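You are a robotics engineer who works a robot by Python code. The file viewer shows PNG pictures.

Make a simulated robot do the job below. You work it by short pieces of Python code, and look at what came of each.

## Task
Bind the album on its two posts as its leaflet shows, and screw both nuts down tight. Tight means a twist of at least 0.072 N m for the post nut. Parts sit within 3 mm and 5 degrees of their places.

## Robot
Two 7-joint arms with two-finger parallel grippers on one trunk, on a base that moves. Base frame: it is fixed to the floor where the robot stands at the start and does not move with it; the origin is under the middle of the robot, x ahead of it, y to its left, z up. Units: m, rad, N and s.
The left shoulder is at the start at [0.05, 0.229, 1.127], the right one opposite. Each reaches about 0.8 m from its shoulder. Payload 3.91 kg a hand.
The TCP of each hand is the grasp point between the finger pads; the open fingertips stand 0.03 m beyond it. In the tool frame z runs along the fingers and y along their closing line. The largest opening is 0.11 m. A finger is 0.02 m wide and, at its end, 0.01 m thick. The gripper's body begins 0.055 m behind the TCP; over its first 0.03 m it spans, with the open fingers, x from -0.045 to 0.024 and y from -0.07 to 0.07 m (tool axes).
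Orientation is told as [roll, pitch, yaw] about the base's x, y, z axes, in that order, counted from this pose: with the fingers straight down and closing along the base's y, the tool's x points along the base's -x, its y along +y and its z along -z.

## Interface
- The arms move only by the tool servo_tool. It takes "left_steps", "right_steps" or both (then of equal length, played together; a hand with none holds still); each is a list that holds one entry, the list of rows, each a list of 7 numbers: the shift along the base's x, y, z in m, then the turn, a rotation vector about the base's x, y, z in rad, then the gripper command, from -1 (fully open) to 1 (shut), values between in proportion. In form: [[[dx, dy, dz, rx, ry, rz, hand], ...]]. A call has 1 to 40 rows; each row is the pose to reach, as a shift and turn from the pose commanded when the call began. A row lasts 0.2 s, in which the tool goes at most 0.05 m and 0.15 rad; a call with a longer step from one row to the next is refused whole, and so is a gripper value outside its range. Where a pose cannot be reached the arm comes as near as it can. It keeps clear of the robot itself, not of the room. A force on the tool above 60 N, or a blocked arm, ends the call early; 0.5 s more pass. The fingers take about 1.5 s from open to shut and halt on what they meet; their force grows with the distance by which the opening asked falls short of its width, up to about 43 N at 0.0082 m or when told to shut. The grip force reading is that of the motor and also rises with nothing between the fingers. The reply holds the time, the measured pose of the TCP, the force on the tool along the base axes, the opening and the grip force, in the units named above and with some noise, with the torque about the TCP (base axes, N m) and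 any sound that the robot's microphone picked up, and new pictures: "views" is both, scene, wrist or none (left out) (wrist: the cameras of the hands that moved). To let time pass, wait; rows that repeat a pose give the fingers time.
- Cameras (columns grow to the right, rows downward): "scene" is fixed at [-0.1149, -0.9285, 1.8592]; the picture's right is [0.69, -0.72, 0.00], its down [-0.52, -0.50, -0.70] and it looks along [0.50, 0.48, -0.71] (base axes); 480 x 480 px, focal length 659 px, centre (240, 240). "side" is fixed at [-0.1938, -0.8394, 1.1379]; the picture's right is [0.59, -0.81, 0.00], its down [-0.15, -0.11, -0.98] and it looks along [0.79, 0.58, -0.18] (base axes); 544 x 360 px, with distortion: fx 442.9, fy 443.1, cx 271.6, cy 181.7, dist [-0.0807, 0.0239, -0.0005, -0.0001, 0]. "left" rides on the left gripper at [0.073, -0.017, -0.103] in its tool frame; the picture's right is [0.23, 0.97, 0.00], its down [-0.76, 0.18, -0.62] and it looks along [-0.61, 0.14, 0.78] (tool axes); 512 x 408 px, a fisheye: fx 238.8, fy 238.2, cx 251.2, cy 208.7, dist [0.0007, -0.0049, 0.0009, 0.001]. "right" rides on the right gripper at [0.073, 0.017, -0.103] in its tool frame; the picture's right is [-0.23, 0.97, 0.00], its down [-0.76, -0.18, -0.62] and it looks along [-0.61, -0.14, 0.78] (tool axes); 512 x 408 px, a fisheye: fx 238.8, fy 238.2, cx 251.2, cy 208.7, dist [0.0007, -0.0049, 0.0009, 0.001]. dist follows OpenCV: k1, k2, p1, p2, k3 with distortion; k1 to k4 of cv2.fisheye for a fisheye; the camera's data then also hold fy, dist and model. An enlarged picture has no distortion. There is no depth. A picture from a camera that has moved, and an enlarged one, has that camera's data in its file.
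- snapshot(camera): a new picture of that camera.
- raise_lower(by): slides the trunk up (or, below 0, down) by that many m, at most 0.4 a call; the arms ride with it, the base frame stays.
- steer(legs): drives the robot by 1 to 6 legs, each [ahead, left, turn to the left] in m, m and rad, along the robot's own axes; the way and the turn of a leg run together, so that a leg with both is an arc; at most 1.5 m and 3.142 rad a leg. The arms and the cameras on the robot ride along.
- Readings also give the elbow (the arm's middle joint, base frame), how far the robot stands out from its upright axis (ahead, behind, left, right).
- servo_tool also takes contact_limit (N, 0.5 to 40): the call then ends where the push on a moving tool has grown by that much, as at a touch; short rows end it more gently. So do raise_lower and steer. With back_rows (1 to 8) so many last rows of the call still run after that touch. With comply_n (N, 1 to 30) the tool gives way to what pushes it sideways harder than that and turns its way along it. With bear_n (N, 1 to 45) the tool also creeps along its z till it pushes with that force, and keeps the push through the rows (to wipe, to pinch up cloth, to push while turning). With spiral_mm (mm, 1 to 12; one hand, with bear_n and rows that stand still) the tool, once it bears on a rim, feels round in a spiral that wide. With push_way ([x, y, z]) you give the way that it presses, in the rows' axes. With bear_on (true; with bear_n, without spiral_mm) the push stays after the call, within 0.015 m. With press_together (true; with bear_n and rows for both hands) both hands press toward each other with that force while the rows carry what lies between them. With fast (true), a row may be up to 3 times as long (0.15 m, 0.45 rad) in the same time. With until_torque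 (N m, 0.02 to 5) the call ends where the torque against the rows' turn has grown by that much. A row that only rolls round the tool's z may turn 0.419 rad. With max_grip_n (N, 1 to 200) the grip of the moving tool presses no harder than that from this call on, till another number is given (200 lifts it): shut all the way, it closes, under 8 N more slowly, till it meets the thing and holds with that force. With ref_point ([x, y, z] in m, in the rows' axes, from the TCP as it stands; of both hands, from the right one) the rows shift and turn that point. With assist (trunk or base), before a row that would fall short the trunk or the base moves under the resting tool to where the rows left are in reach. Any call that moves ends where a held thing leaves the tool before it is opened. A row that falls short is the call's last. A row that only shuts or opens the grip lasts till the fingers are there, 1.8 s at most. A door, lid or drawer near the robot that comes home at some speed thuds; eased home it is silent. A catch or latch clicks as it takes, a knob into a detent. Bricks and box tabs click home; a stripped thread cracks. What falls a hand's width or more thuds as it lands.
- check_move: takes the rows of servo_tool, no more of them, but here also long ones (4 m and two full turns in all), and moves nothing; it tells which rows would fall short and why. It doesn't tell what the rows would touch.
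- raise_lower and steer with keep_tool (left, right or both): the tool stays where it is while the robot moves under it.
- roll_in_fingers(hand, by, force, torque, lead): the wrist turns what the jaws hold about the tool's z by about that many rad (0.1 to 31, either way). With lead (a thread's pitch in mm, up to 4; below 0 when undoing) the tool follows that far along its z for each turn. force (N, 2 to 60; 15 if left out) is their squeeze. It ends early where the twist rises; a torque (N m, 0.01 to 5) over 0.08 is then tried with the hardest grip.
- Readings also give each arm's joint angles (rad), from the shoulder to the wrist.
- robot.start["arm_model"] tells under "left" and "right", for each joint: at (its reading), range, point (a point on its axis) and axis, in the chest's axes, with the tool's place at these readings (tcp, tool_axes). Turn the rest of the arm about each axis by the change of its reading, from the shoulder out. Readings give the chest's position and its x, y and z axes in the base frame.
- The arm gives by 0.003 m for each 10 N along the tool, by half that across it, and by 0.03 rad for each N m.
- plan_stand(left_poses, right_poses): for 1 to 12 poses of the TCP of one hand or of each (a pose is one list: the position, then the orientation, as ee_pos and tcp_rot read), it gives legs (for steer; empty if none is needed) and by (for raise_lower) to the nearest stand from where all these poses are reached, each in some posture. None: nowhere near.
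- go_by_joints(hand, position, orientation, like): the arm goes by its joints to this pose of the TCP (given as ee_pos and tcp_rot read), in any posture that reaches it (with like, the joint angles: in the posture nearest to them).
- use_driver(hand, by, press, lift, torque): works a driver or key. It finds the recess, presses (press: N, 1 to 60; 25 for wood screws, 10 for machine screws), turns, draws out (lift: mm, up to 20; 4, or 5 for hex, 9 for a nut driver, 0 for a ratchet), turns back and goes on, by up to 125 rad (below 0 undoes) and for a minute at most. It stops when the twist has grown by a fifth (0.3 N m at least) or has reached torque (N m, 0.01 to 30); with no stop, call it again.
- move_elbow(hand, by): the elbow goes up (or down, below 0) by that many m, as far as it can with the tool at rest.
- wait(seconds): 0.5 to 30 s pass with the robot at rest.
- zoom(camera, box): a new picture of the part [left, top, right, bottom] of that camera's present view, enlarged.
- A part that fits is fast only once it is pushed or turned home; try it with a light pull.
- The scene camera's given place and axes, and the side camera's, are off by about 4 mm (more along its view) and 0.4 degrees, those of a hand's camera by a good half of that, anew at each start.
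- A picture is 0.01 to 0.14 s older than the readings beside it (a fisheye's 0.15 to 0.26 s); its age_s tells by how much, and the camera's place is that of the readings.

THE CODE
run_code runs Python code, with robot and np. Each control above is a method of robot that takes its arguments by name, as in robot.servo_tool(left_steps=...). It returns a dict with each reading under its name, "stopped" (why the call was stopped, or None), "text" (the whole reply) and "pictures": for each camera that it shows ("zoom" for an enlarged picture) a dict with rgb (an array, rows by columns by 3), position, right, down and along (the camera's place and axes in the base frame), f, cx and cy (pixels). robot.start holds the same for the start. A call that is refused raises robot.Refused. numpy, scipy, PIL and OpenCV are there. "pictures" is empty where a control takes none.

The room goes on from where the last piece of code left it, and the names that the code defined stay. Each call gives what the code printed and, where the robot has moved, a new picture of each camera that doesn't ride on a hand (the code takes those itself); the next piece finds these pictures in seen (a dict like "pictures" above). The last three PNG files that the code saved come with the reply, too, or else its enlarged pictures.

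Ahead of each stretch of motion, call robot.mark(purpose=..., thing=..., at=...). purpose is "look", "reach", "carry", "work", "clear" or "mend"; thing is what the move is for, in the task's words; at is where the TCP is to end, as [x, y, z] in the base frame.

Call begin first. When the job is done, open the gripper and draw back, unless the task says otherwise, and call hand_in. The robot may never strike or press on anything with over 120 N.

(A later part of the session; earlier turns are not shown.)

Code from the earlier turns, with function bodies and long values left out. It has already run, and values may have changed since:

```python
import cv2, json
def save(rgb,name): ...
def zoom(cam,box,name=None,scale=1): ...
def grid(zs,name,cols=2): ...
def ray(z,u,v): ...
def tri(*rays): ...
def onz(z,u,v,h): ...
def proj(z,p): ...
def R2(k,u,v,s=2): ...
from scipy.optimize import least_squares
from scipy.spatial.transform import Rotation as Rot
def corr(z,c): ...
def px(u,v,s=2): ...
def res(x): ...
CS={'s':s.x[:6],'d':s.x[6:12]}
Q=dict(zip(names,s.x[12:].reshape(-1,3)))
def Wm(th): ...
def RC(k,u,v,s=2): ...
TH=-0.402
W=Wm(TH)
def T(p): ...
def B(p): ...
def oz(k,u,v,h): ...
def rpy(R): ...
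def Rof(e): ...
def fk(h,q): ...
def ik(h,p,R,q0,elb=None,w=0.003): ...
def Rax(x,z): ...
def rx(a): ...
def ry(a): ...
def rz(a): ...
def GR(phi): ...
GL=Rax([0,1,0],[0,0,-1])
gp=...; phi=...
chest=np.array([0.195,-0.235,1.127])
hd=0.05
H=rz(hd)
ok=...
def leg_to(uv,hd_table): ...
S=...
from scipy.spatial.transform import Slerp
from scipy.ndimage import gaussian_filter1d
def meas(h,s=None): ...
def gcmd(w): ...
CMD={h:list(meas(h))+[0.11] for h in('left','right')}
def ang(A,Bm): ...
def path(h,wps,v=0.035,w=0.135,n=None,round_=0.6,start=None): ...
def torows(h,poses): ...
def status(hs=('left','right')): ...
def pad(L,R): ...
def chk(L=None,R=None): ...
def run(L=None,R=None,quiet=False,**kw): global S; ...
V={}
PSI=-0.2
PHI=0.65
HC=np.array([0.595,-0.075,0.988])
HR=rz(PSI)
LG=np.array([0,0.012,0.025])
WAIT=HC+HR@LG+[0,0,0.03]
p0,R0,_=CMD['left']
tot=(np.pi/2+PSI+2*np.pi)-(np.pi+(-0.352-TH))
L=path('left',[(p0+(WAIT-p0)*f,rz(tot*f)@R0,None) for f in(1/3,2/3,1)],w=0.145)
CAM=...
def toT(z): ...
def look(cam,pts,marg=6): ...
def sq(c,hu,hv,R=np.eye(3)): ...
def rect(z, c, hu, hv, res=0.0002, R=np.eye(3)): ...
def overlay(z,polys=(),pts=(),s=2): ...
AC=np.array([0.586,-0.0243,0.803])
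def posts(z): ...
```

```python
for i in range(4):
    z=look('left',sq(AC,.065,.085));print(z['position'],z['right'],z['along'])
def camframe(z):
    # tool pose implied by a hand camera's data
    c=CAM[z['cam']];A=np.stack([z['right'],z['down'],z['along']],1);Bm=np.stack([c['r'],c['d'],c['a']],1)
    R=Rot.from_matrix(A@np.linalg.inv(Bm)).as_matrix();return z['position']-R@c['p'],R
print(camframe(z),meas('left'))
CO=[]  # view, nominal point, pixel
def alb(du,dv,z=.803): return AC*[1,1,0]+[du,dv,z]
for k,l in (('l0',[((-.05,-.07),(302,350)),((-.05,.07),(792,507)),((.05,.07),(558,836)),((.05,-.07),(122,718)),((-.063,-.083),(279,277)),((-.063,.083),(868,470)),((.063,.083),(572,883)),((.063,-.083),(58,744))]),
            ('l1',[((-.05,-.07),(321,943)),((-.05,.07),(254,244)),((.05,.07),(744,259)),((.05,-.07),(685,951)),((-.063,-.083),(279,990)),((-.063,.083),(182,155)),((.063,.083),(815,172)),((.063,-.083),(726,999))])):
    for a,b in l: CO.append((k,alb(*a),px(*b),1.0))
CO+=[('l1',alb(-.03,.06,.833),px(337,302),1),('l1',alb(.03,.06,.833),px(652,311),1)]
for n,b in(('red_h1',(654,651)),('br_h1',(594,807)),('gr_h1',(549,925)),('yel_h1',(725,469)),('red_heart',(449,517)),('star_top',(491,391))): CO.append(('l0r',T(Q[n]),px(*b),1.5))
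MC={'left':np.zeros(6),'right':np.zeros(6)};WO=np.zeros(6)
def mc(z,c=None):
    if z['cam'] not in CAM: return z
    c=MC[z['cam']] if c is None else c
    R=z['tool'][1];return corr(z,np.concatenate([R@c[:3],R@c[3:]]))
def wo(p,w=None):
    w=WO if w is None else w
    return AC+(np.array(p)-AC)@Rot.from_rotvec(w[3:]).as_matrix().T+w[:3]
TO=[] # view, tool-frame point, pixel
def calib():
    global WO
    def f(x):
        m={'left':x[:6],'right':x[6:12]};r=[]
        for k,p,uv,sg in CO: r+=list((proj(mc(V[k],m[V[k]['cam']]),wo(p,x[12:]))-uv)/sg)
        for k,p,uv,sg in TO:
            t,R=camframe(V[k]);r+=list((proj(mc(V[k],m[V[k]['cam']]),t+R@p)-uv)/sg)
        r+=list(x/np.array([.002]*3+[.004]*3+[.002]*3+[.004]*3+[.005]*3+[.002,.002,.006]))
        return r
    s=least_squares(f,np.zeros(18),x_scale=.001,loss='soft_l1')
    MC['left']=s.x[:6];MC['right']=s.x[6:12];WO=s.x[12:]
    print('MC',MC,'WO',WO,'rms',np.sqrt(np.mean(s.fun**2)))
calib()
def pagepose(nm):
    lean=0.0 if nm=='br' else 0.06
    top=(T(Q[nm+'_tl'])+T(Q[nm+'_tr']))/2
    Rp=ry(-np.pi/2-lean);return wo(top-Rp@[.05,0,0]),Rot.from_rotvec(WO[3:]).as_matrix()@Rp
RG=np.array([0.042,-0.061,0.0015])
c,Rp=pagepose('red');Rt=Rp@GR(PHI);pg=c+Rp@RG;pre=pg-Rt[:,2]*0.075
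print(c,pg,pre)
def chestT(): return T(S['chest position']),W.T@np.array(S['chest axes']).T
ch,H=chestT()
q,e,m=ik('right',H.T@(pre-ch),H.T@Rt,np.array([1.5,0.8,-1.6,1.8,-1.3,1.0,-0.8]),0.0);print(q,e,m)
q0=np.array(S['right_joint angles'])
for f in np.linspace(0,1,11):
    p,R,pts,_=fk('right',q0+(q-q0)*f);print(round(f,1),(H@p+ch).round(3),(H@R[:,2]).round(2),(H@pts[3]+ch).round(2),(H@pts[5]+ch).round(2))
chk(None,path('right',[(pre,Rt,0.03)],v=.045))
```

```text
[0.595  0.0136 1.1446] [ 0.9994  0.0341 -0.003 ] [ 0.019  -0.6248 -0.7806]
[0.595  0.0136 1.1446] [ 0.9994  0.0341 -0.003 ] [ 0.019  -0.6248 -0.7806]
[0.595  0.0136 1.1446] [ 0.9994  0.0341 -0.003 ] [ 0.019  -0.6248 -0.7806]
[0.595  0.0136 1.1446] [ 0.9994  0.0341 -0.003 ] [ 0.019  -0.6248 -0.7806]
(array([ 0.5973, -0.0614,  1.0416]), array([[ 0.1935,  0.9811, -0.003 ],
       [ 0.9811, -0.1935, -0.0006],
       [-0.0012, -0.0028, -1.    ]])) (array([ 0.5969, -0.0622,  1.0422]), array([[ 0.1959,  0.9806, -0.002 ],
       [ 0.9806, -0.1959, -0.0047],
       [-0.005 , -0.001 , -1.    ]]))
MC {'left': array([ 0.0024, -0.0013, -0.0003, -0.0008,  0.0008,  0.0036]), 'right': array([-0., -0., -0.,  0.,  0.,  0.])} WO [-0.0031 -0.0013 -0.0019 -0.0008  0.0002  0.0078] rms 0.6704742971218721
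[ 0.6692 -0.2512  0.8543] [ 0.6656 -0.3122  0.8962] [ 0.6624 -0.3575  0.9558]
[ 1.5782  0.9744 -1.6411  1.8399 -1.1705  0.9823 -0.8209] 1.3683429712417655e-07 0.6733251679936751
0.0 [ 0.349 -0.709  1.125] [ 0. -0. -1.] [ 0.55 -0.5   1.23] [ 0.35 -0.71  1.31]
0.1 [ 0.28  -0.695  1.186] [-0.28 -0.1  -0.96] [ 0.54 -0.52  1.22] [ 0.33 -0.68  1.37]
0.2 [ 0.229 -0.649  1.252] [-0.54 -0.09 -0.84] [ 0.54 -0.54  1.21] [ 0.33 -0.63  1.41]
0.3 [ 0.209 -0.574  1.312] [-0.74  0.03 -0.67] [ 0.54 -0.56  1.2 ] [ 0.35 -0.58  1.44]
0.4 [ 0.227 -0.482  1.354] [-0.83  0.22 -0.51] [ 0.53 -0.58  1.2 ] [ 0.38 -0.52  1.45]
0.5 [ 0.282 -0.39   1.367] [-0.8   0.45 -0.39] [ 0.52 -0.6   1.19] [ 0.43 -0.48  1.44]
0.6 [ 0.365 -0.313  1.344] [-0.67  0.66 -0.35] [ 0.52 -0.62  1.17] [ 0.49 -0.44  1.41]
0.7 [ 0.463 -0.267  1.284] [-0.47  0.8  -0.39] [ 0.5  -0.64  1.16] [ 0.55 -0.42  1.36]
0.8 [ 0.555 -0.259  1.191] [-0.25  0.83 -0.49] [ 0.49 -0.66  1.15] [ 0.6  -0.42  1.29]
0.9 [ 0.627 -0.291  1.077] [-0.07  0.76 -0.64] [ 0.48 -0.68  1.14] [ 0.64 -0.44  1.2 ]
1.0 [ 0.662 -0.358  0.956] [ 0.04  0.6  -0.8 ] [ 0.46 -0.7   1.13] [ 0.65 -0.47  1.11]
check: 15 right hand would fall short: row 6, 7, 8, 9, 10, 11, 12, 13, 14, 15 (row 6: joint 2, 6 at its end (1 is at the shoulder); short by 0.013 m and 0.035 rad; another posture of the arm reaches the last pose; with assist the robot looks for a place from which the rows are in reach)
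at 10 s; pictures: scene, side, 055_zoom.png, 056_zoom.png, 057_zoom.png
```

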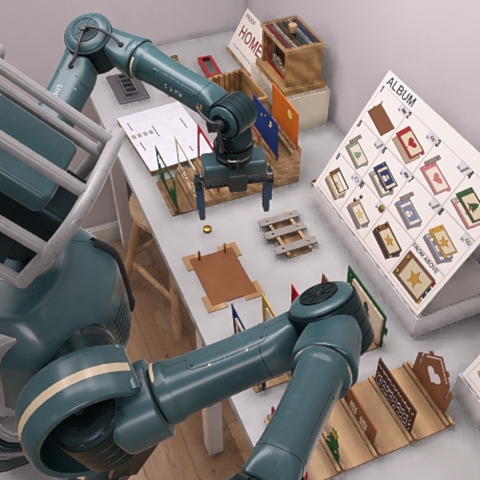

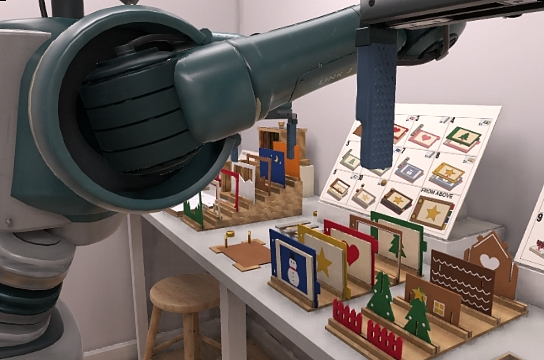

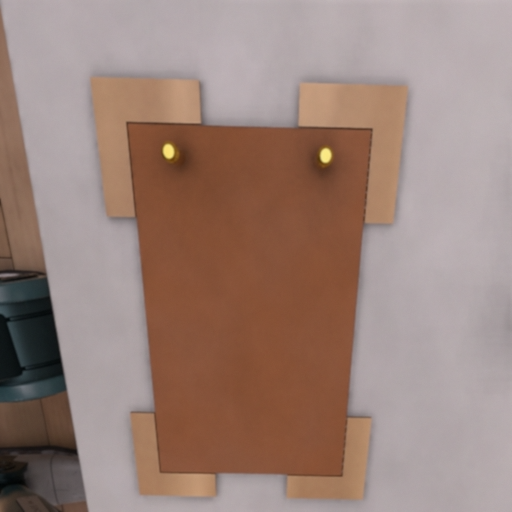

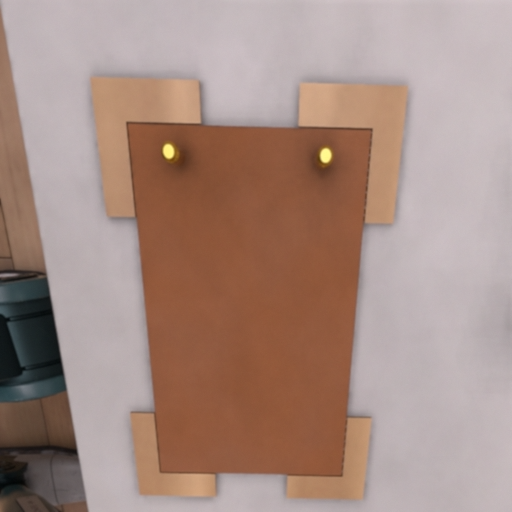

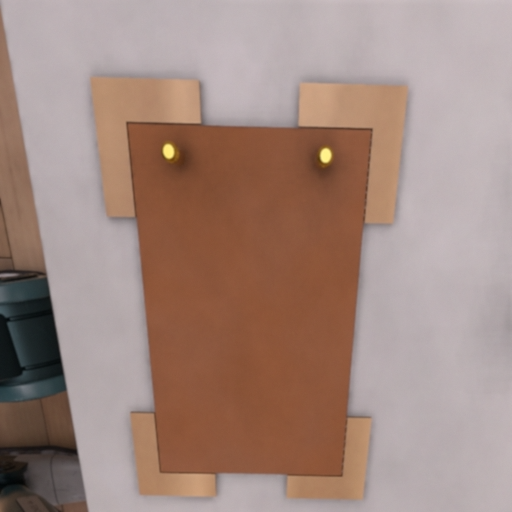

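```python
def truepose(h):
    z=toT(robot.zoom(camera=h,box=[200,150,300,250])['pictures']['zoom']);z['cam']=h
    return camframe(z)
pre=pg-Rt[:,2]*0.125
q,e,m=ik('right',H.T@(pre-ch),H.T@Rt,np.array([1.5,0.8,-1.6,1.8,-1.3,1.0,-0.8]),-0.02);print(q,e,m)
robot.mark(purpose='reach',thing='red heart page',at=list(B(pg)))
try:
    S=robot.go_by_joints(hand='right',position=[float(x) for x in B(pre)],orientation=[float(x) for x in rpy(W@Rt)],like=[float(x) for x in q])
    CMD['right']=[pre,Rt,0.11];status()
except robot.Refused as ex: print('refused',ex)
V['r0']=look('right',sq([0.67,-0.25,0.89],.13,.08))
save(overlay(V['r0'],[],[wo(T(Q[a+b])) for a in('blue','yel','red','br','gr') for b in('_tl','_tr')]),'a.png')
print(truepose('right'),truepose('left'))
```

```text
[ 1.4284  1.0394 -1.3246  1.8407 -1.1972  1.1966 -0.8088] 1.847754155973322e-07 0.6725619152772122
left p [ 0.5969 -0.0622  1.0423] dp mm [-0.5  1.  -0.7] dR [-0.002  0.002  0.001] F [ 0.3 -0.1  0.6] M [-0.01 -0.02  0.  ] w 0.1099 0.0 q [2.211, 0.672, -2.014, 1.906, -1.105, 1.408, 2.405]
right p [ 0.6609 -0.3878  0.9949] dp mm [ 0.6 -0.1 -0.7] dR [-0.003 -0.002  0.   ] F [0.1 0.3 0.3] M [0.02 0.02 0.01] w 0.1101 0.2 q [1.393, 1.038, -1.283, 1.843, -1.216, 1.211, -0.805]
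t 14.4 stopped None chest [0.084, -0.2926, 1.1266] []
(array([ 0.6604, -0.3874,  0.9951]), array([[-0.0423,  0.9981,  0.0438],
       [ 0.7959,  0.0071,  0.6054],
       [ 0.6039,  0.0605, -0.7947]])) (array([ 0.5973, -0.0613,  1.0418]), array([[ 0.1957,  0.9807, -0.0032],
       [ 0.9807, -0.1957, -0.0004],
       [-0.001 , -0.003 , -1.    ]]))
at 14 s; pictures: scene, side, a.png
```

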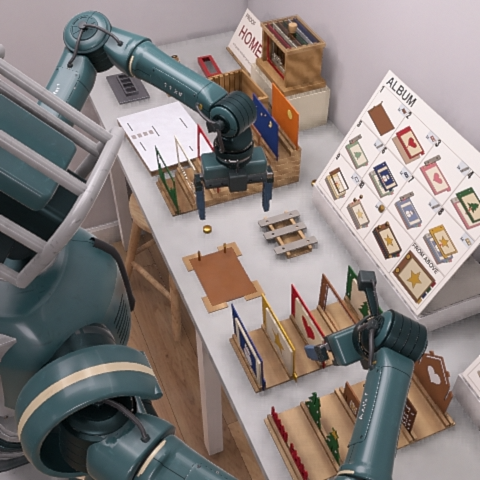

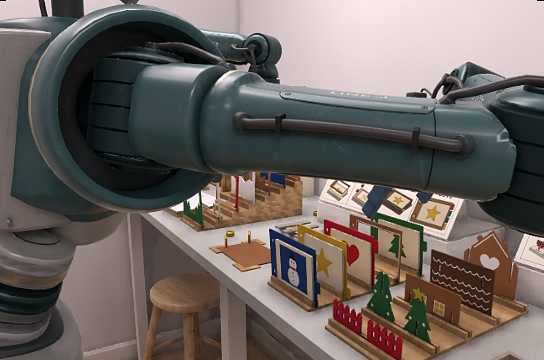

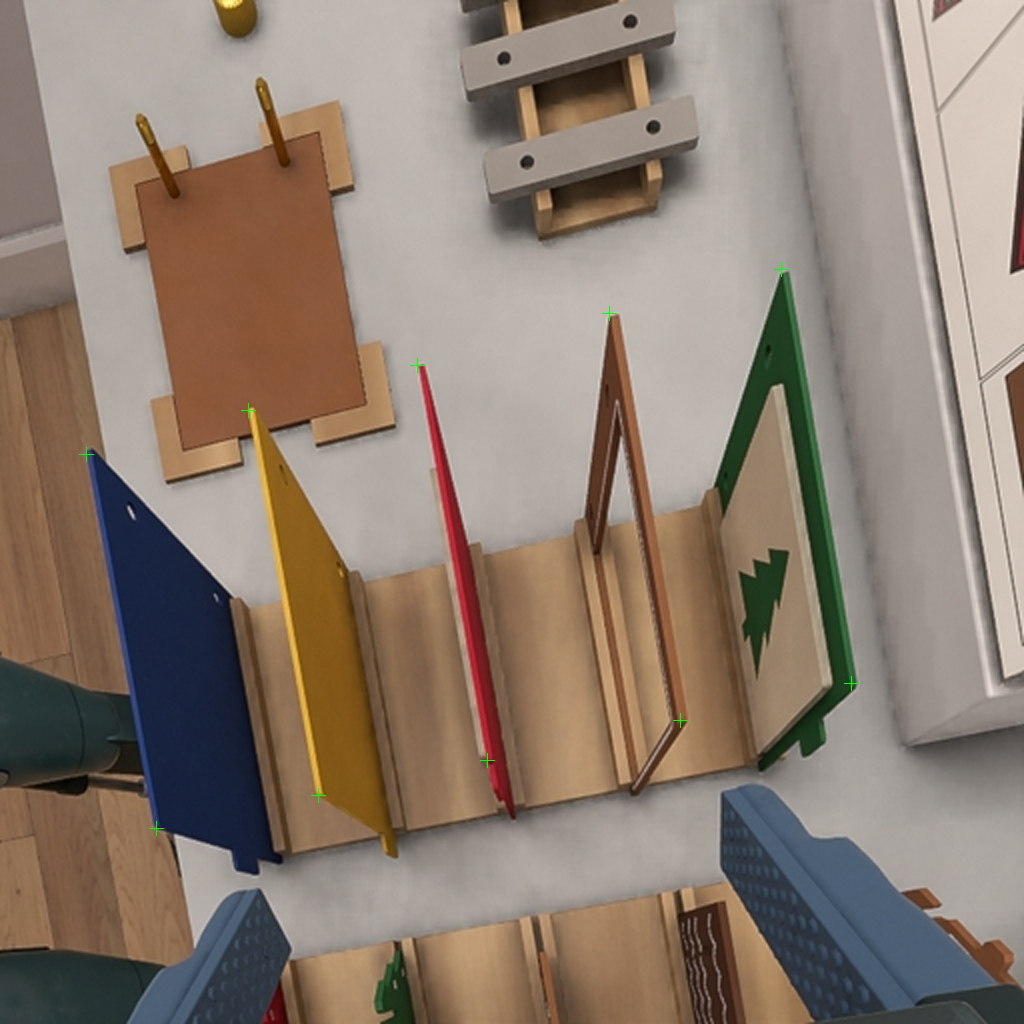

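```python
for a,b in [((-.05,-.07),(183,450)),((-.05,.07),(136,184)),((.05,.07),(319,132)),((.05,-.07),(366,404)),((-.063,-.083),(167,481)),((-.063,.083),(108,167)),((.063,.083),(339,100)),((.063,-.083),(396,425))]: CO.append(('r0',alb(*a),px(*b),.7))
for n,b in(('sp2_h1',(504,58)),('sp2_h2',(630,21)),('sp3_h2',(653,127)),('gr_h1',(767,352)),('tree_r',(756,676)),('tree_l',(739,569))): CO.append(('r0',T(Q[n]),px(*b),1.0))
calib()
tips=[np.array([x,y,.03]) for y in(-.055,.055) for x in(.01,-.01)]
for h,nm in(('left','a.png'),('right','b.png')):
    t,R=truepose(h);V['f'+h]=look(h,[t+R@p for p in tips],12)
    save(overlay(mc(V['f'+h]),[[t+R@np.array([x,y,z]) for x,z in((.01,.03),(-.01,.03),(-.01,0),(.01,0))] for y in(-.055,.055)]),nm)
z=look('right',[wo(T(Q['red_tr'])),wo(T(Q['br_tr'])),wo(T(Q['br_tr']))+[0,.03,0]],12);V['r0b']=z
c,Rp=pagepose('red');c2,Rp2=pagepose('br')
save(overlay(mc(z),[[cc+RR@np.array([.05,a,n]) for a,n in((-.07,-.0015),(-.07,.0015),(.07,.0015),(.07,-.0015))] for cc,RR in((c,Rp),(c2,Rp2))]),'c.png')
```

```text
MC {'left': array([ 0.0026, -0.0007, -0.0003, -0.0009,  0.0009,  0.007 ]), 'right': array([-0.0001, -0.0011, -0.0001,  0.001 ,  0.0004, -0.0031])} WO [-0.0026 -0.0011 -0.0019 -0.0008  0.0006  0.0043] rms 0.6865919824843463
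at 14 s; pictures: a.png, b.png, c.png
```

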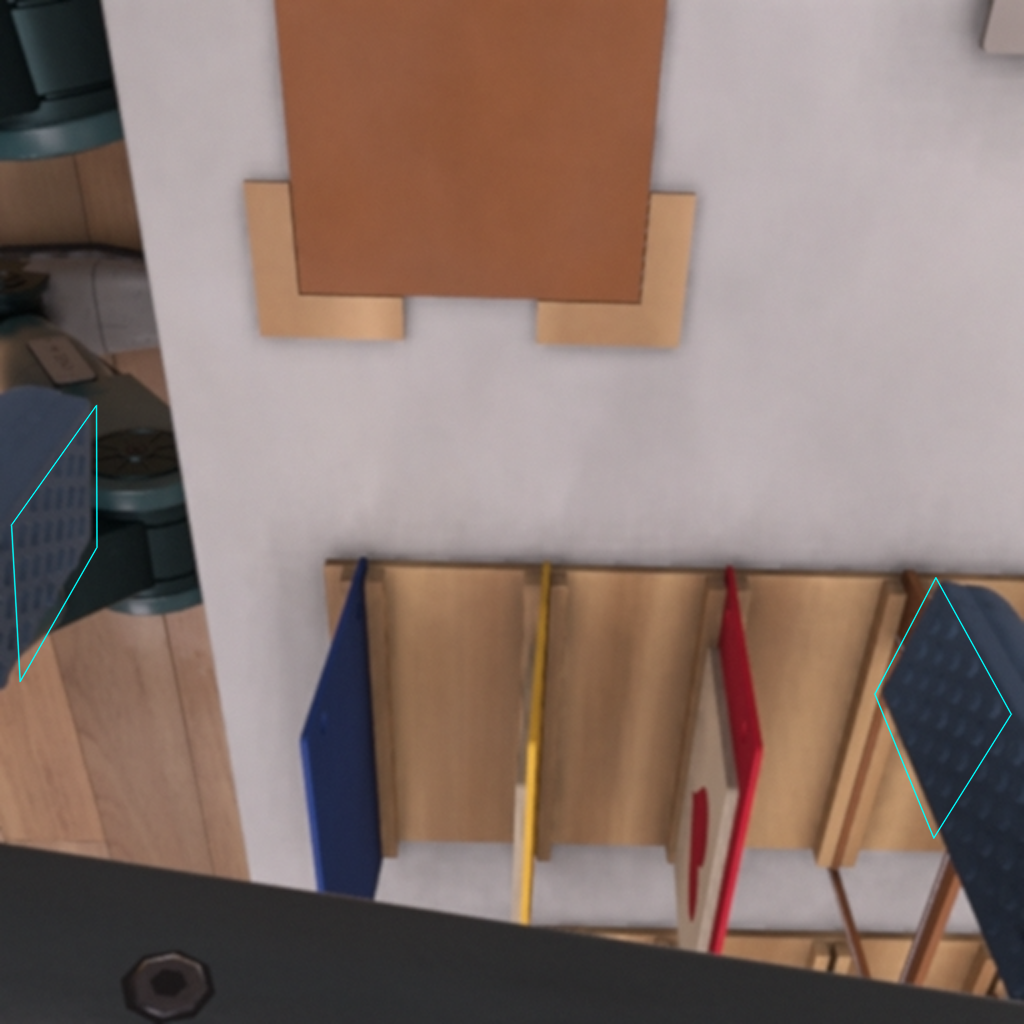

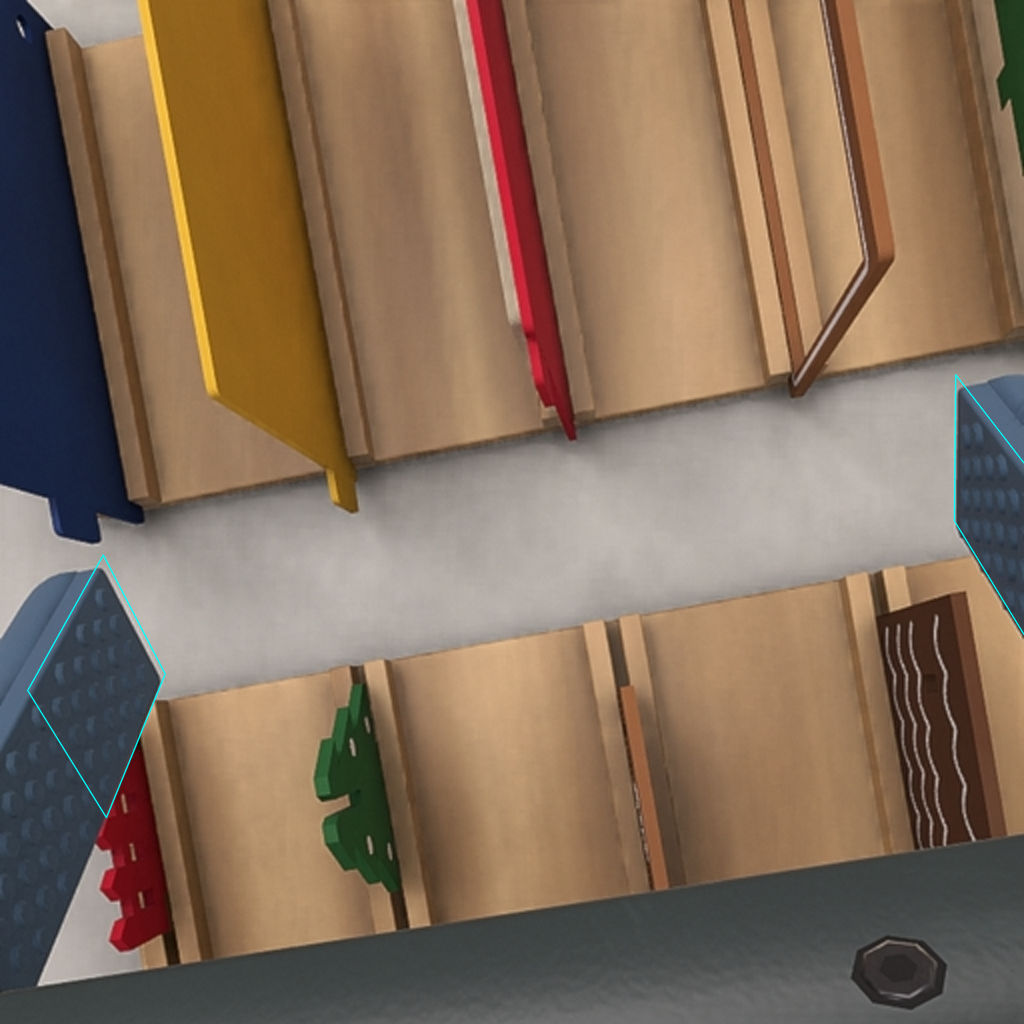

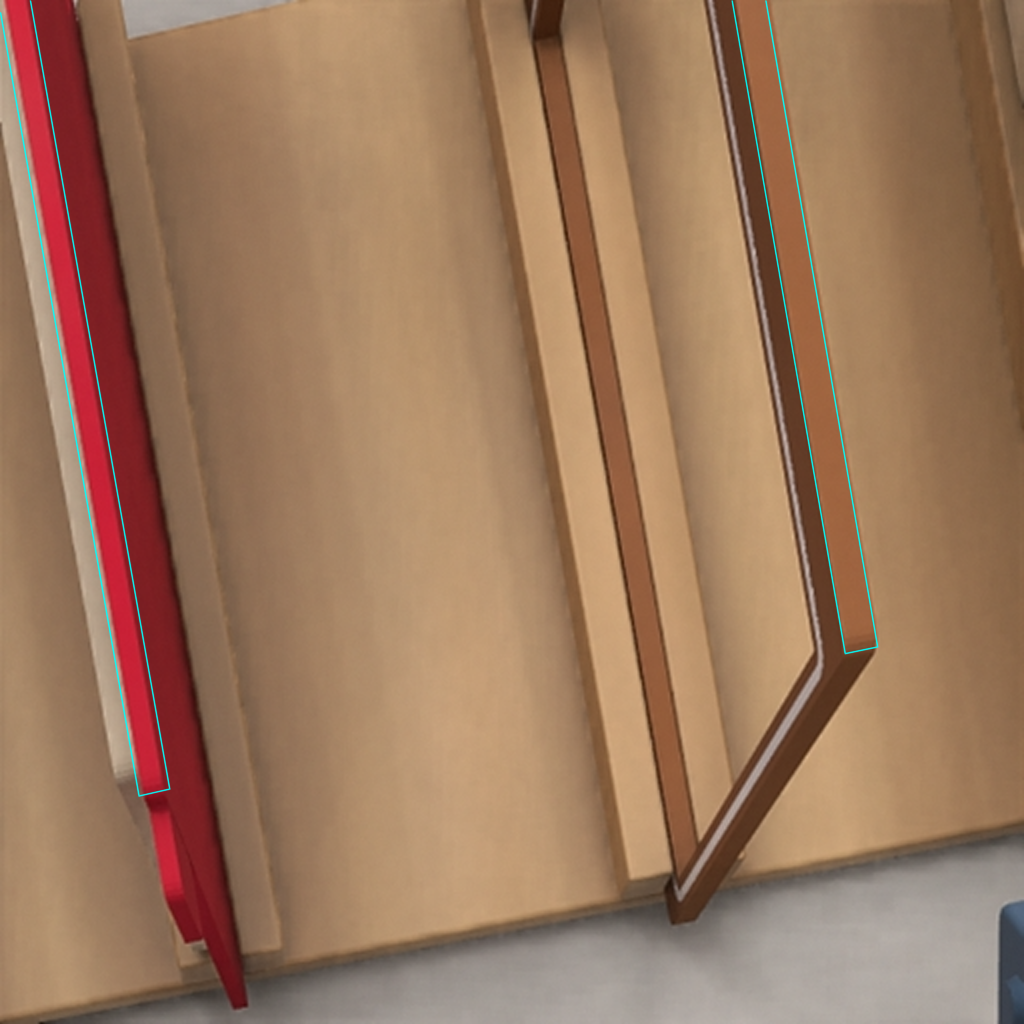

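```python
def setg(X,w,i0=0): return [(p,R,w if i>=i0 else g) for i,(p,R,g) in enumerate(X)]
def hold(h,w=None,n=1): return [(CMD[h][0],CMD[h][1],CMD[h][2] if w is None else w)]*n
c,Rp=pagepose('red');Rt=Rp@GR(PHI);pg=c+Rp@RG
X=setg(path('right',[(pg,Rt,None)],v=0.022),0.028)
def carry_wps(nm,RGx=None):
    RGx=RG if RGx is None else RGx
    c,Rp=pagepose(nm)
    sl=Slerp([0,1],Rot.from_matrix([Rp,HR]))
    up=c+Rp[:,0]*0.03
    top=np.array([up[0],up[1]+0.005,0.972])
    mid=np.array([0.35*up[0]+0.65*HC[0],-0.175,0.992])
    pp=[(up,Rp,.6),(top,sl(0.06).as_matrix(),1),(mid,sl(0.85).as_matrix(),1),(0.5*(mid+HC)*[1,1,0]+[0,0,HC[2]],HR,1),(HC,HR,1)]
    return [(cc+RR@RGx,RR@GR(PHI),None,k) for cc,RR,k in pp]
def boxpts(lo,hi,d=0.006):
    g=np.stack(np.meshgrid(*[np.linspace(a,b,max(2,int((b-a)/d)+1)) for a,b in zip(lo,hi)],indexing='ij'),-1).reshape(-1,3)
    return g[(np.isclose(g,lo)|np.isclose(g,hi)).any(1)]
def grippts(h,w):
    s=1 if h=='right' else -1
    return np.vstack([boxpts([-.012,w/2,-.055],[.012,w/2+.014,0]),boxpts([-.012,-w/2-.014,-.055],[.012,-w/2,0]),boxpts([-.01,w/2,0],[.01,w/2+.01,.03]),boxpts([-.01,-w/2-.01,0],[.01,-w/2,.03]),
      boxpts([-.026,-.06,-.1],[.024,.06,-.055]),boxpts([-.046,-.02,-.11],[-.02,.02,-.065]),boxpts([-.04,-.04,-.23],[.04,.04,-.1]),boxpts([.055,s*.017-.02,-.135],[.105,s*.017+.02,-.09])])
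from scipy.spatial import cKDTree
PAGE=boxpts([-.05,-.08,-.001],[.05,.07,.004])
def clearance(X,others,RGx=None,lpose=None):
    RGx=RG if RGx is None else RGx
    ob=[boxpts([.53,-.55,.8],[.83,-.383,.89])]+[pagepose(n)[0]+PAGE@pagepose(n)[1].T for n in others]
    t1=cKDTree(np.vstack(ob));lp=lpose or (WAIT,HR@GL);t2=cKDTree(lp[0]+grippts('left',.11)@lp[1].T);G=grippts('right',.006);out=[]
    for p,R,g in X:
        Rp=R@GR(PHI).T;pp=p-Rp@RGx+PAGE@Rp.T;gg=p+G@R.T
        out.append([t.query(a)[0].min() for t in(t1,t2) for a in(pp,gg)])
    return (np.array(out).T*1000).round().astype(int)
Y=path('right',carry_wps('red'),start=(pg,Rt,0.0));print(clearance(Y,['blue','yel','br','gr']))
t=chk(None,X+Y)
if 'every row' in t:
    run(None,X+[(pg,Rt,0.0)],max_grip_n=30,views='wrist')
    save(cv2.resize(S['pictures']['right']['rgb'],None,fx=2,fy=2),'a.png')
```

```text
[[ 52  52  53  55  55  45  34  27  26  31  40  51  62  69  75  80  83  84  86]
 [ 36  43  48  66  88  91  91  90  88  84  76  70  66  60  51  35  28  31  33]
 [140 130 111  96  90  84  77  70  63  57  50  43  37  31  19  17  21  21  22]
 [190 185 179 176 174 174 176 175 168 161 154 148 141 134 121  97  71  55  49]]
check: 27 every row is in reach
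left p [ 0.5969 -0.0622  1.0423] dp mm [-0.5  1.  -0.7] dR [-0.002  0.002  0.001] F [-0.2 -0.4  0.1] M [ 0.    0.   -0.01] w 0.1099 0.0 q [2.211, 0.672, -2.014, 1.906, -1.105, 1.408, 2.405]
right p [ 0.6657 -0.3131  0.8962] dp mm [ 0.5 -0.9 -0. ] dR [-0.002  0.004  0.003] F [ 0.4  0.1 -0.9] M [-0.04  0.02  0.  ] w 0.0048 26.0 q [1.237, 0.834, -1.389, 1.787, -1.438, 1.0, -0.721]
t 18.3 stopped None chest [0.084, -0.2927, 1.1266] ["right joints allow a turn about the tool's z of: [4.363, -2.269]"]
at 18 s; pictures: scene, side, a.png
```

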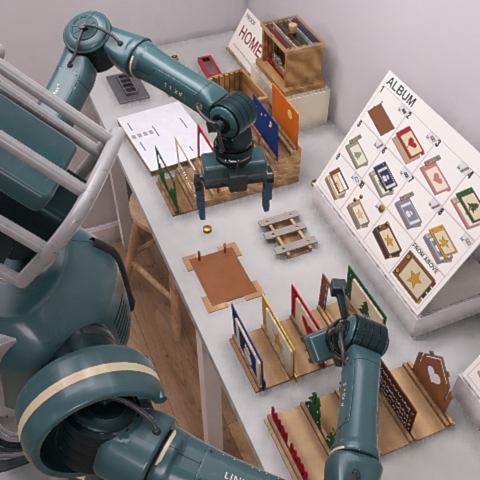

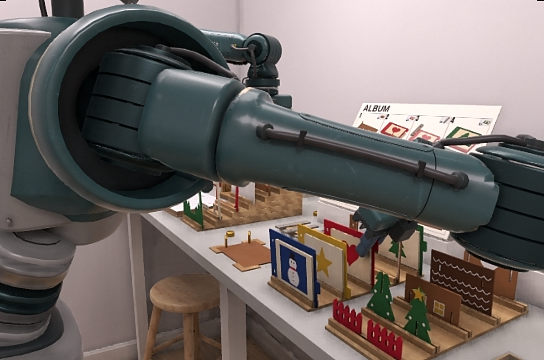

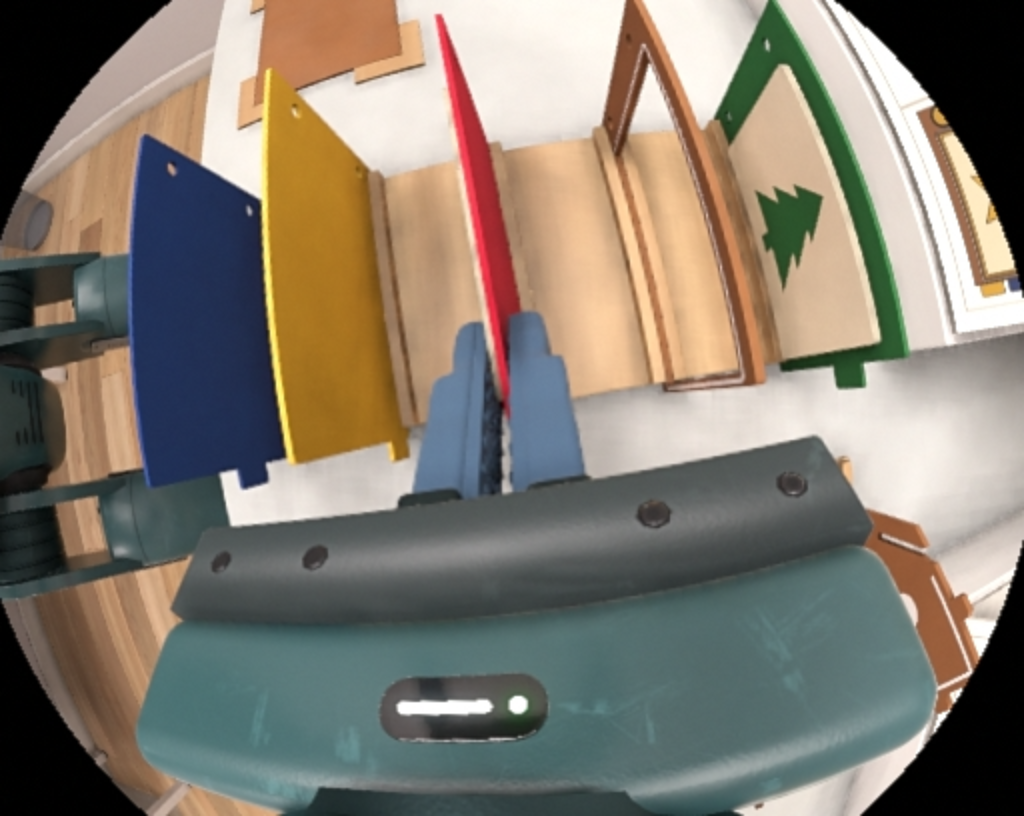

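```python
Y=path('right',carry_wps('red'))
robot.mark(purpose='carry',thing='red heart page',at=list(B(Y[-1][0])))
run(None,Y)
z=look('left',sq(HC,.055,.075,HR));V['h1']=z
save(overlay(mc(z),[sq(HC+[0,0,.001],.05,.07,HR)],[HC+HR@[b,.06,.001] for b in(-.03,.03)]),'a.png')
z=look('scene',sq(HC,.075,.095,HR));V['h1s']=z
save(overlay(z),'b.png')
z=look('right',np.vstack([sq(HC,.055,.075,HR)[[0,2,3]],WAIT+HR@[.06,0,-.02]]));V['h1r']=z
save(overlay(mc(z),[sq(HC+[0,0,-.001],.05,.07,HR)]),'c.png')
```

```text
left p [ 0.597  -0.0623  1.0423] dp mm [-0.4  0.9 -0.7] dR [-0.002  0.002  0.001] F [-0.5 -0.3  0.4] M [ 0.   -0.03  0.01] w 0.1099 0.1 q [2.211, 0.672, -2.014, 1.906, -1.105, 1.408, 2.405]
right p [ 0.6261 -0.143   0.9914] dp mm [2.  0.1 1.9] dR [-0.001 -0.001  0.002] F [ 0.5  0.1 -0.3] M [ 0.    0.   -0.02] w 0.0048 26.4 q [1.175, 0.229, -1.312, 1.07, -0.41, 1.44, -0.047]
t 22.7 stopped None chest [0.0841, -0.2927, 1.1264] ["right joints allow a turn about the tool's z of: [3.665, -3.142]"]
at 23 s; pictures: scene, side, a.png, b.png, c.png
```

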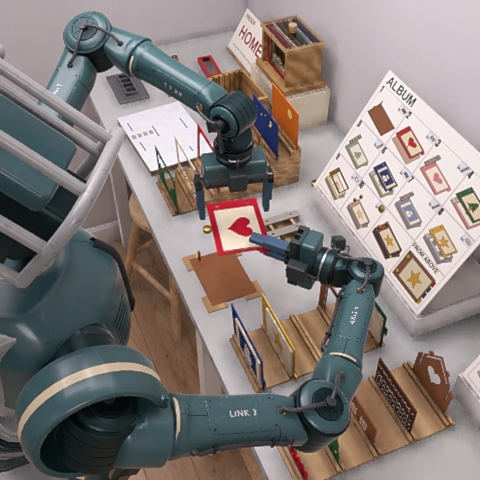

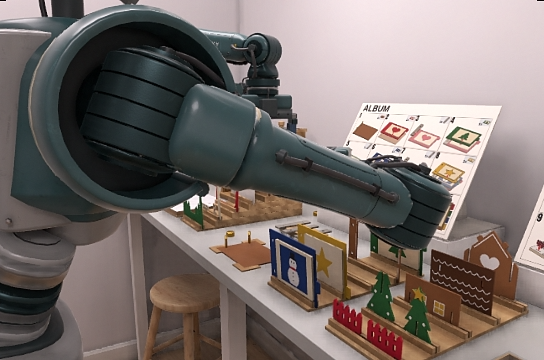

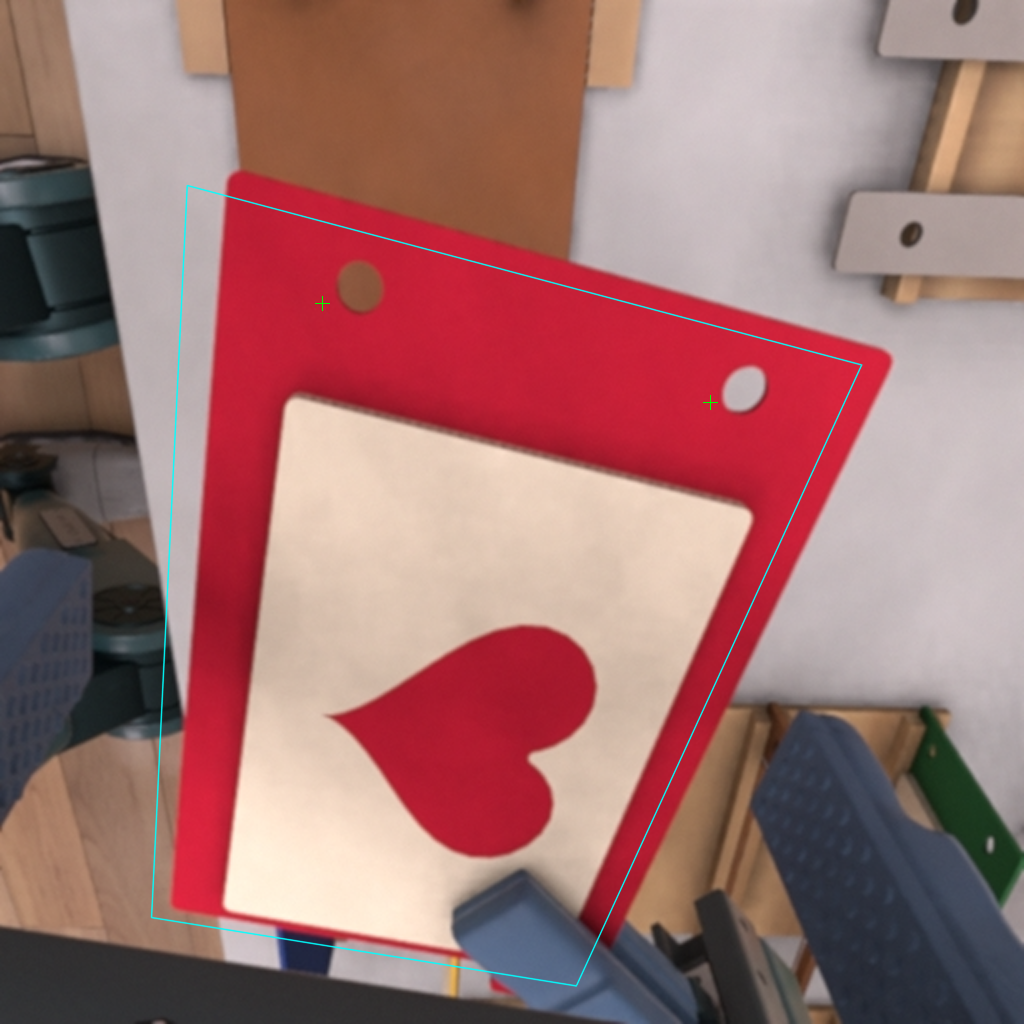

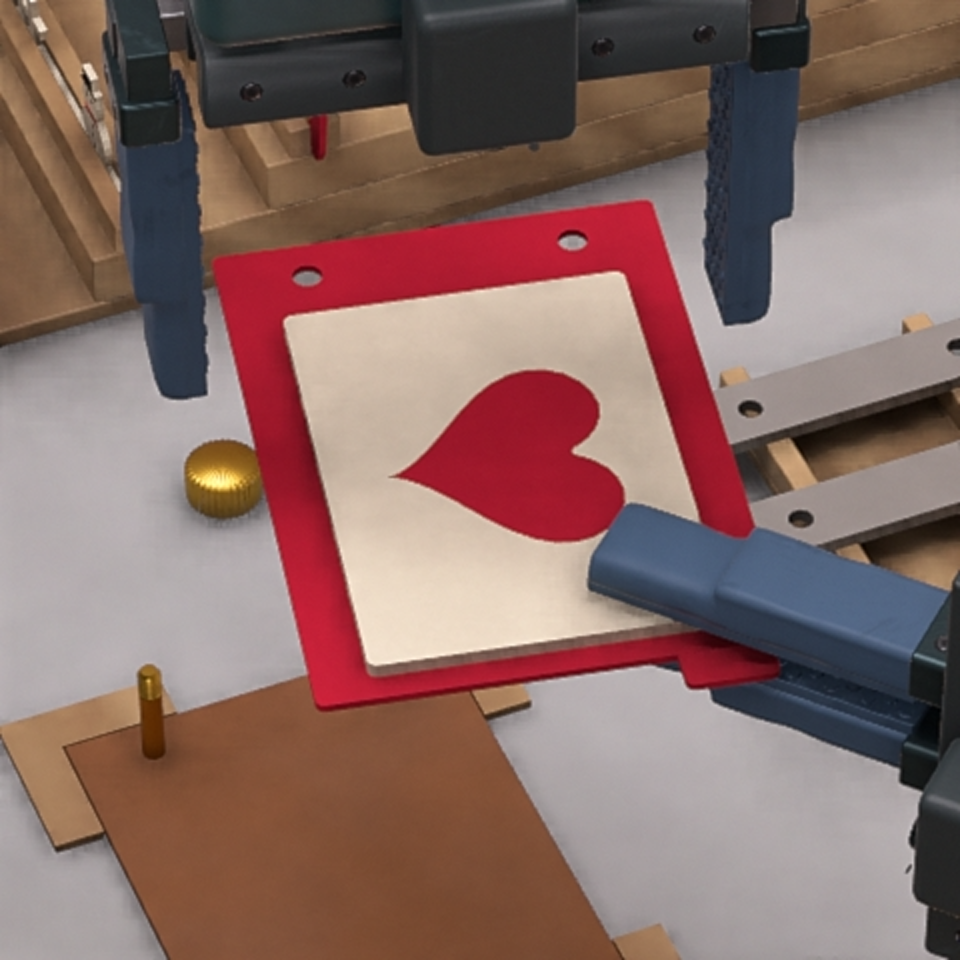

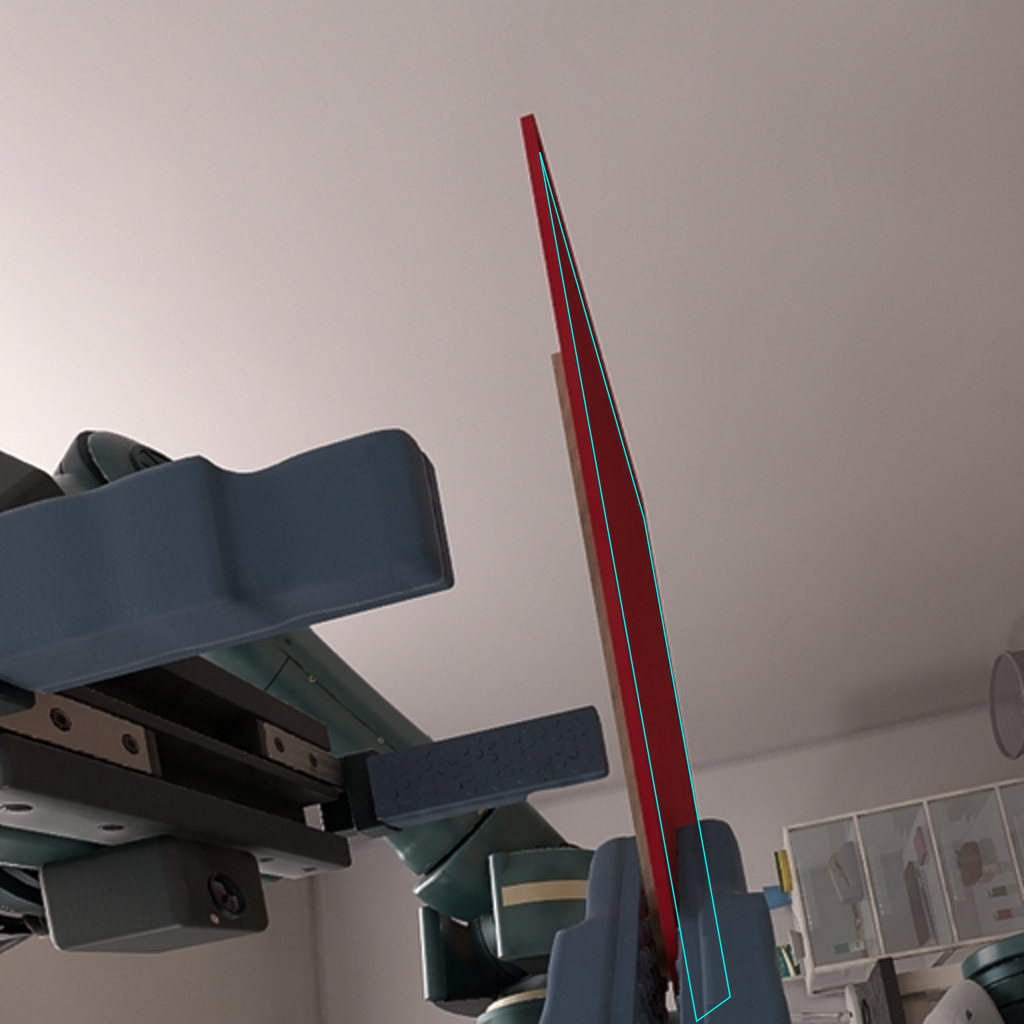

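```python
from scipy.ndimage import map_coordinates
def outline(ha=.07,hole_a=.06,sides=(-.035,.064),ends=(1,)):
    P_,N_=[],[]
    for s_ in(-1,1):
        for a in np.linspace(sides[0],sides[1],24): P_.append([s_*.05,a,0]);N_.append([s_,0,0])
    for s_ in ends:
        for b in np.linspace(-.044,.044,24): P_.append([b,s_*ha,0]);N_.append([0,s_,0])
    n0=len(P_)
    for b in(-.03,.03):
        for t in np.linspace(0,2*np.pi,20,endpoint=False):
            d=np.array([np.cos(t),np.sin(t),0]);P_.append(np.array([b,hole_a,0])+d*.0033);N_.append(-d)
    return np.array(P_,float),np.array(N_,float),n0
def fitpose(z,c,R,th=.002,ol=None,sz=.003,stilt=.01,rs=(.005,.003,.0012,.0008),name=None):
    P_,N_,n0=ol or outline();c=np.array(c,float);c0=c.copy();R0=R.copy()
    im=cv2.GaussianBlur(np.sqrt(z['rgb'].astype(np.float32)+8),(0,0),0.8);x=np.zeros(6)
    for r in rs:
        idx=np.arange(len(P_) if r<.0025 else n0)
        pts=c+P_[idx]@R.T;nn=N_[idx]@R.T
        facing=((z['position']-pts)*nn).sum(1)>0
        Pl=P_[idx]+np.outer(np.where(facing,-th/2,th/2),[0,0,1]);pts=c+Pl@R.T
        ts=np.linspace(-r,r,81);uv=proj(z,pts[:,None]+nn[:,None]*ts[None,:,None])
        prof=np.stack([map_coordinates(im[...,k],[uv[...,1],uv[...,0]],order=1,mode='nearest') for k in range(3)],-1)
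        g=np.linalg.norm(gaussian_filter1d(prof,max(1,.00015/(ts[1]-ts[0])),axis=1,order=1,mode='nearest'),axis=-1)
        j=g.argmax(1);good=(j>2)&(j<78);m=uv[np.arange(len(j)),j]
        tang=proj(z,pts+1e-4*np.cross(R[:,2],nn))-proj(z,pts);tang/=np.linalg.norm(tang,axis=1)[:,None];n2=np.stack([-tang[:,1],tang[:,0]],1)
        def f(x):
            RR=Rot.from_rotvec(x[3:]).as_matrix()@R0
            return np.concatenate([(((proj(z,c0+x[:3]+Pl@RR.T)-m)*n2).sum(1))[good]/0.7,np.repeat([x[2]/sz,x[3]/stilt,x[4]/stilt],9)/1.5])
        s_=least_squares(f,x,x_scale=.001,loss='cauchy' if r<.004 else 'soft_l1');x=s_.x
        c=c0+x[:3];R=Rot.from_rotvec(x[3:]).as_matrix()@R0
    e=s_.fun[:-27]*.7
    print('fit',c,'rot',Rot.from_matrix(R).as_rotvec(),'inl',int((abs(e)<1).sum()),'/',len(P_),'med',np.median(abs(e)).round(2))
    if name:
        o=overlay(z);uv=(proj(z,c+Pl@R.T)+.5)*2-.5
        for p in uv: cv2.circle(o,(int(p[0]*16),int(p[1]*16)),24,(0,255,255),-1,cv2.LINE_AA,4)
        save(o,name)
    return c,R
tr,Rr=truepose('right');Rp=Rr@GR(PHI).T;cp=tr-Rp@RG;print(cp,Rot.from_matrix(Rp).as_rotvec())
cp,Rp=fitpose(mc(V['h1']),cp,Rp,sz=.001,stilt=.005,name='a.png')
tl,Rl=truepose('left');print(tl,Rot.from_matrix(Rl@GL.T).as_rotvec())
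```

```text
[ 0.5991 -0.0737  0.9879] [-0.0007 -0.0014 -0.2017]
fit [ 0.5999 -0.0733  0.9868] rot [-0.0024 -0.002  -0.2074] inl 102 / 112 med 0.15
[ 0.5973 -0.0615  1.0418] [-0.0006  0.0031 -0.1971]
at 23 s; pictures: a.png
```

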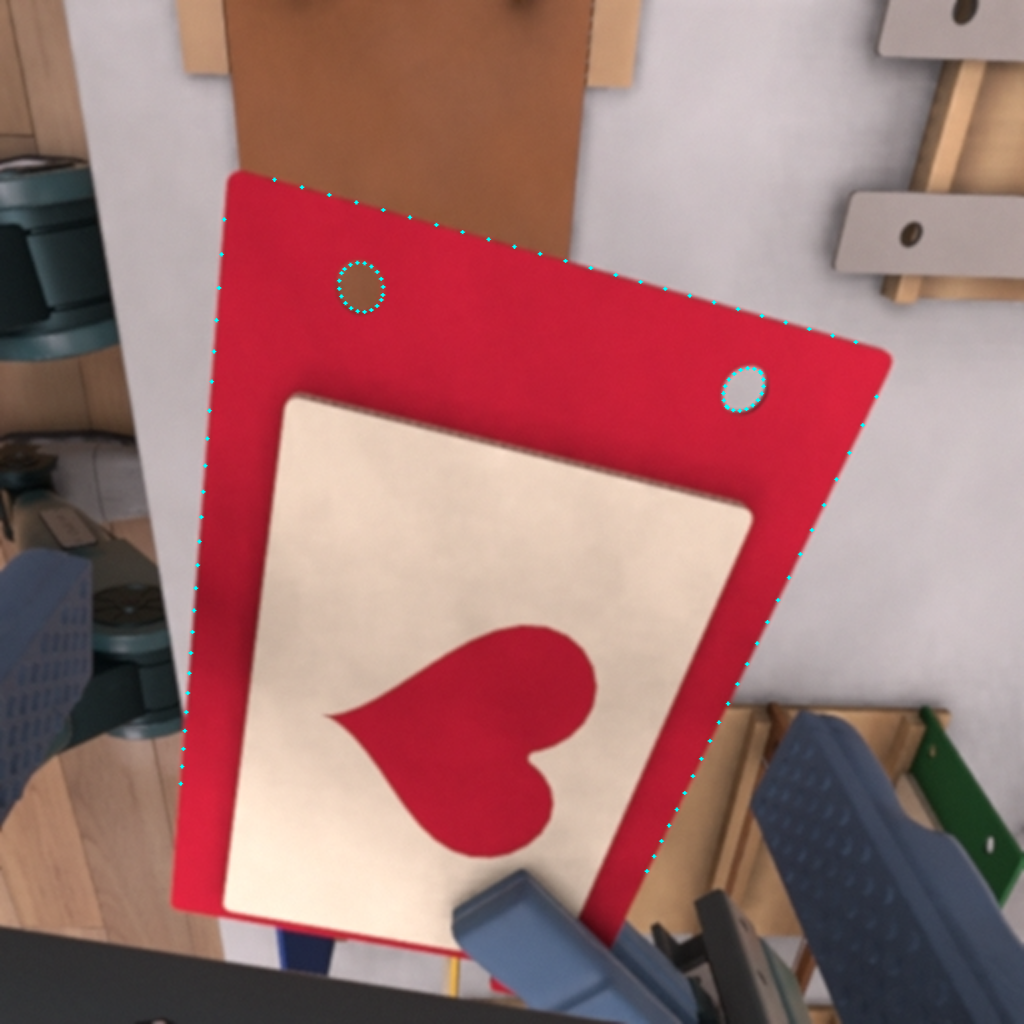

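```python
def sync(h):
    # count later shifts from the true pose
    p,R=truepose(h);CMD[h][0]=p;CMD[h][1]=R;return p,R
LG=np.array([0,0.008,0.025])
sync('left')
tg=cp+Rp@LG
X=path('left',[(tg,Rp@GL,None)],v=0.015)
robot.mark(purpose='reach',thing='red heart page',at=list(B(tg)))
run(X+[(tg,Rp@GL,0.11),(tg,Rp@GL,0.0)],max_grip_n=22)
tl,Rl=truepose('left');print(tl,tg)
z=look('left',sq(cp,.06,.075,Rp));cp2,Rp2=fitpose(mc(z),cp,Rp,sz=.001,stilt=.005,name='a.png')
z=look('right',np.vstack([sq(cp,.055,.075,HR)[[0,2,3]],tl+HR@[.06,0,0]]));save(overlay(z),'b.png')
```

```text
left p [ 0.6001 -0.0662  1.0125] dp mm [-1.4 -0.7  0.7] dR [-0.003 -0.002  0.002] F [ 1.3 -0.5 -0.5] M [-0.01 -0.03 -0.03] w 0.0991 19.9 q [2.155, 0.663, -2.04, 1.927, -1.169, 1.34, 2.424]
right p [ 0.6257 -0.143   0.9915] dp mm [1.7 0.2 2. ] dR [-0.001 -0.002  0.004] F [-0.9 -0.   0.9] M [-0.02 -0.02  0.09] w 0.0048 26.2 q [1.175, 0.227, -1.312, 1.068, -0.41, 1.443, -0.049]
t 25.0 stopped None chest [0.0841, -0.2927, 1.1264] ["left joints allow a turn about the tool's z of: [5.411, -0.873]"]
[ 0.6008 -0.0654  1.0108] [ 0.6015 -0.0654  1.0118]
fit [ 0.5993 -0.0736  0.9866] rot [-0.0034 -0.0031 -0.2053] inl 104 / 112 med 0.15
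at 25 s; pictures: scene, side, a.png, b.png
```

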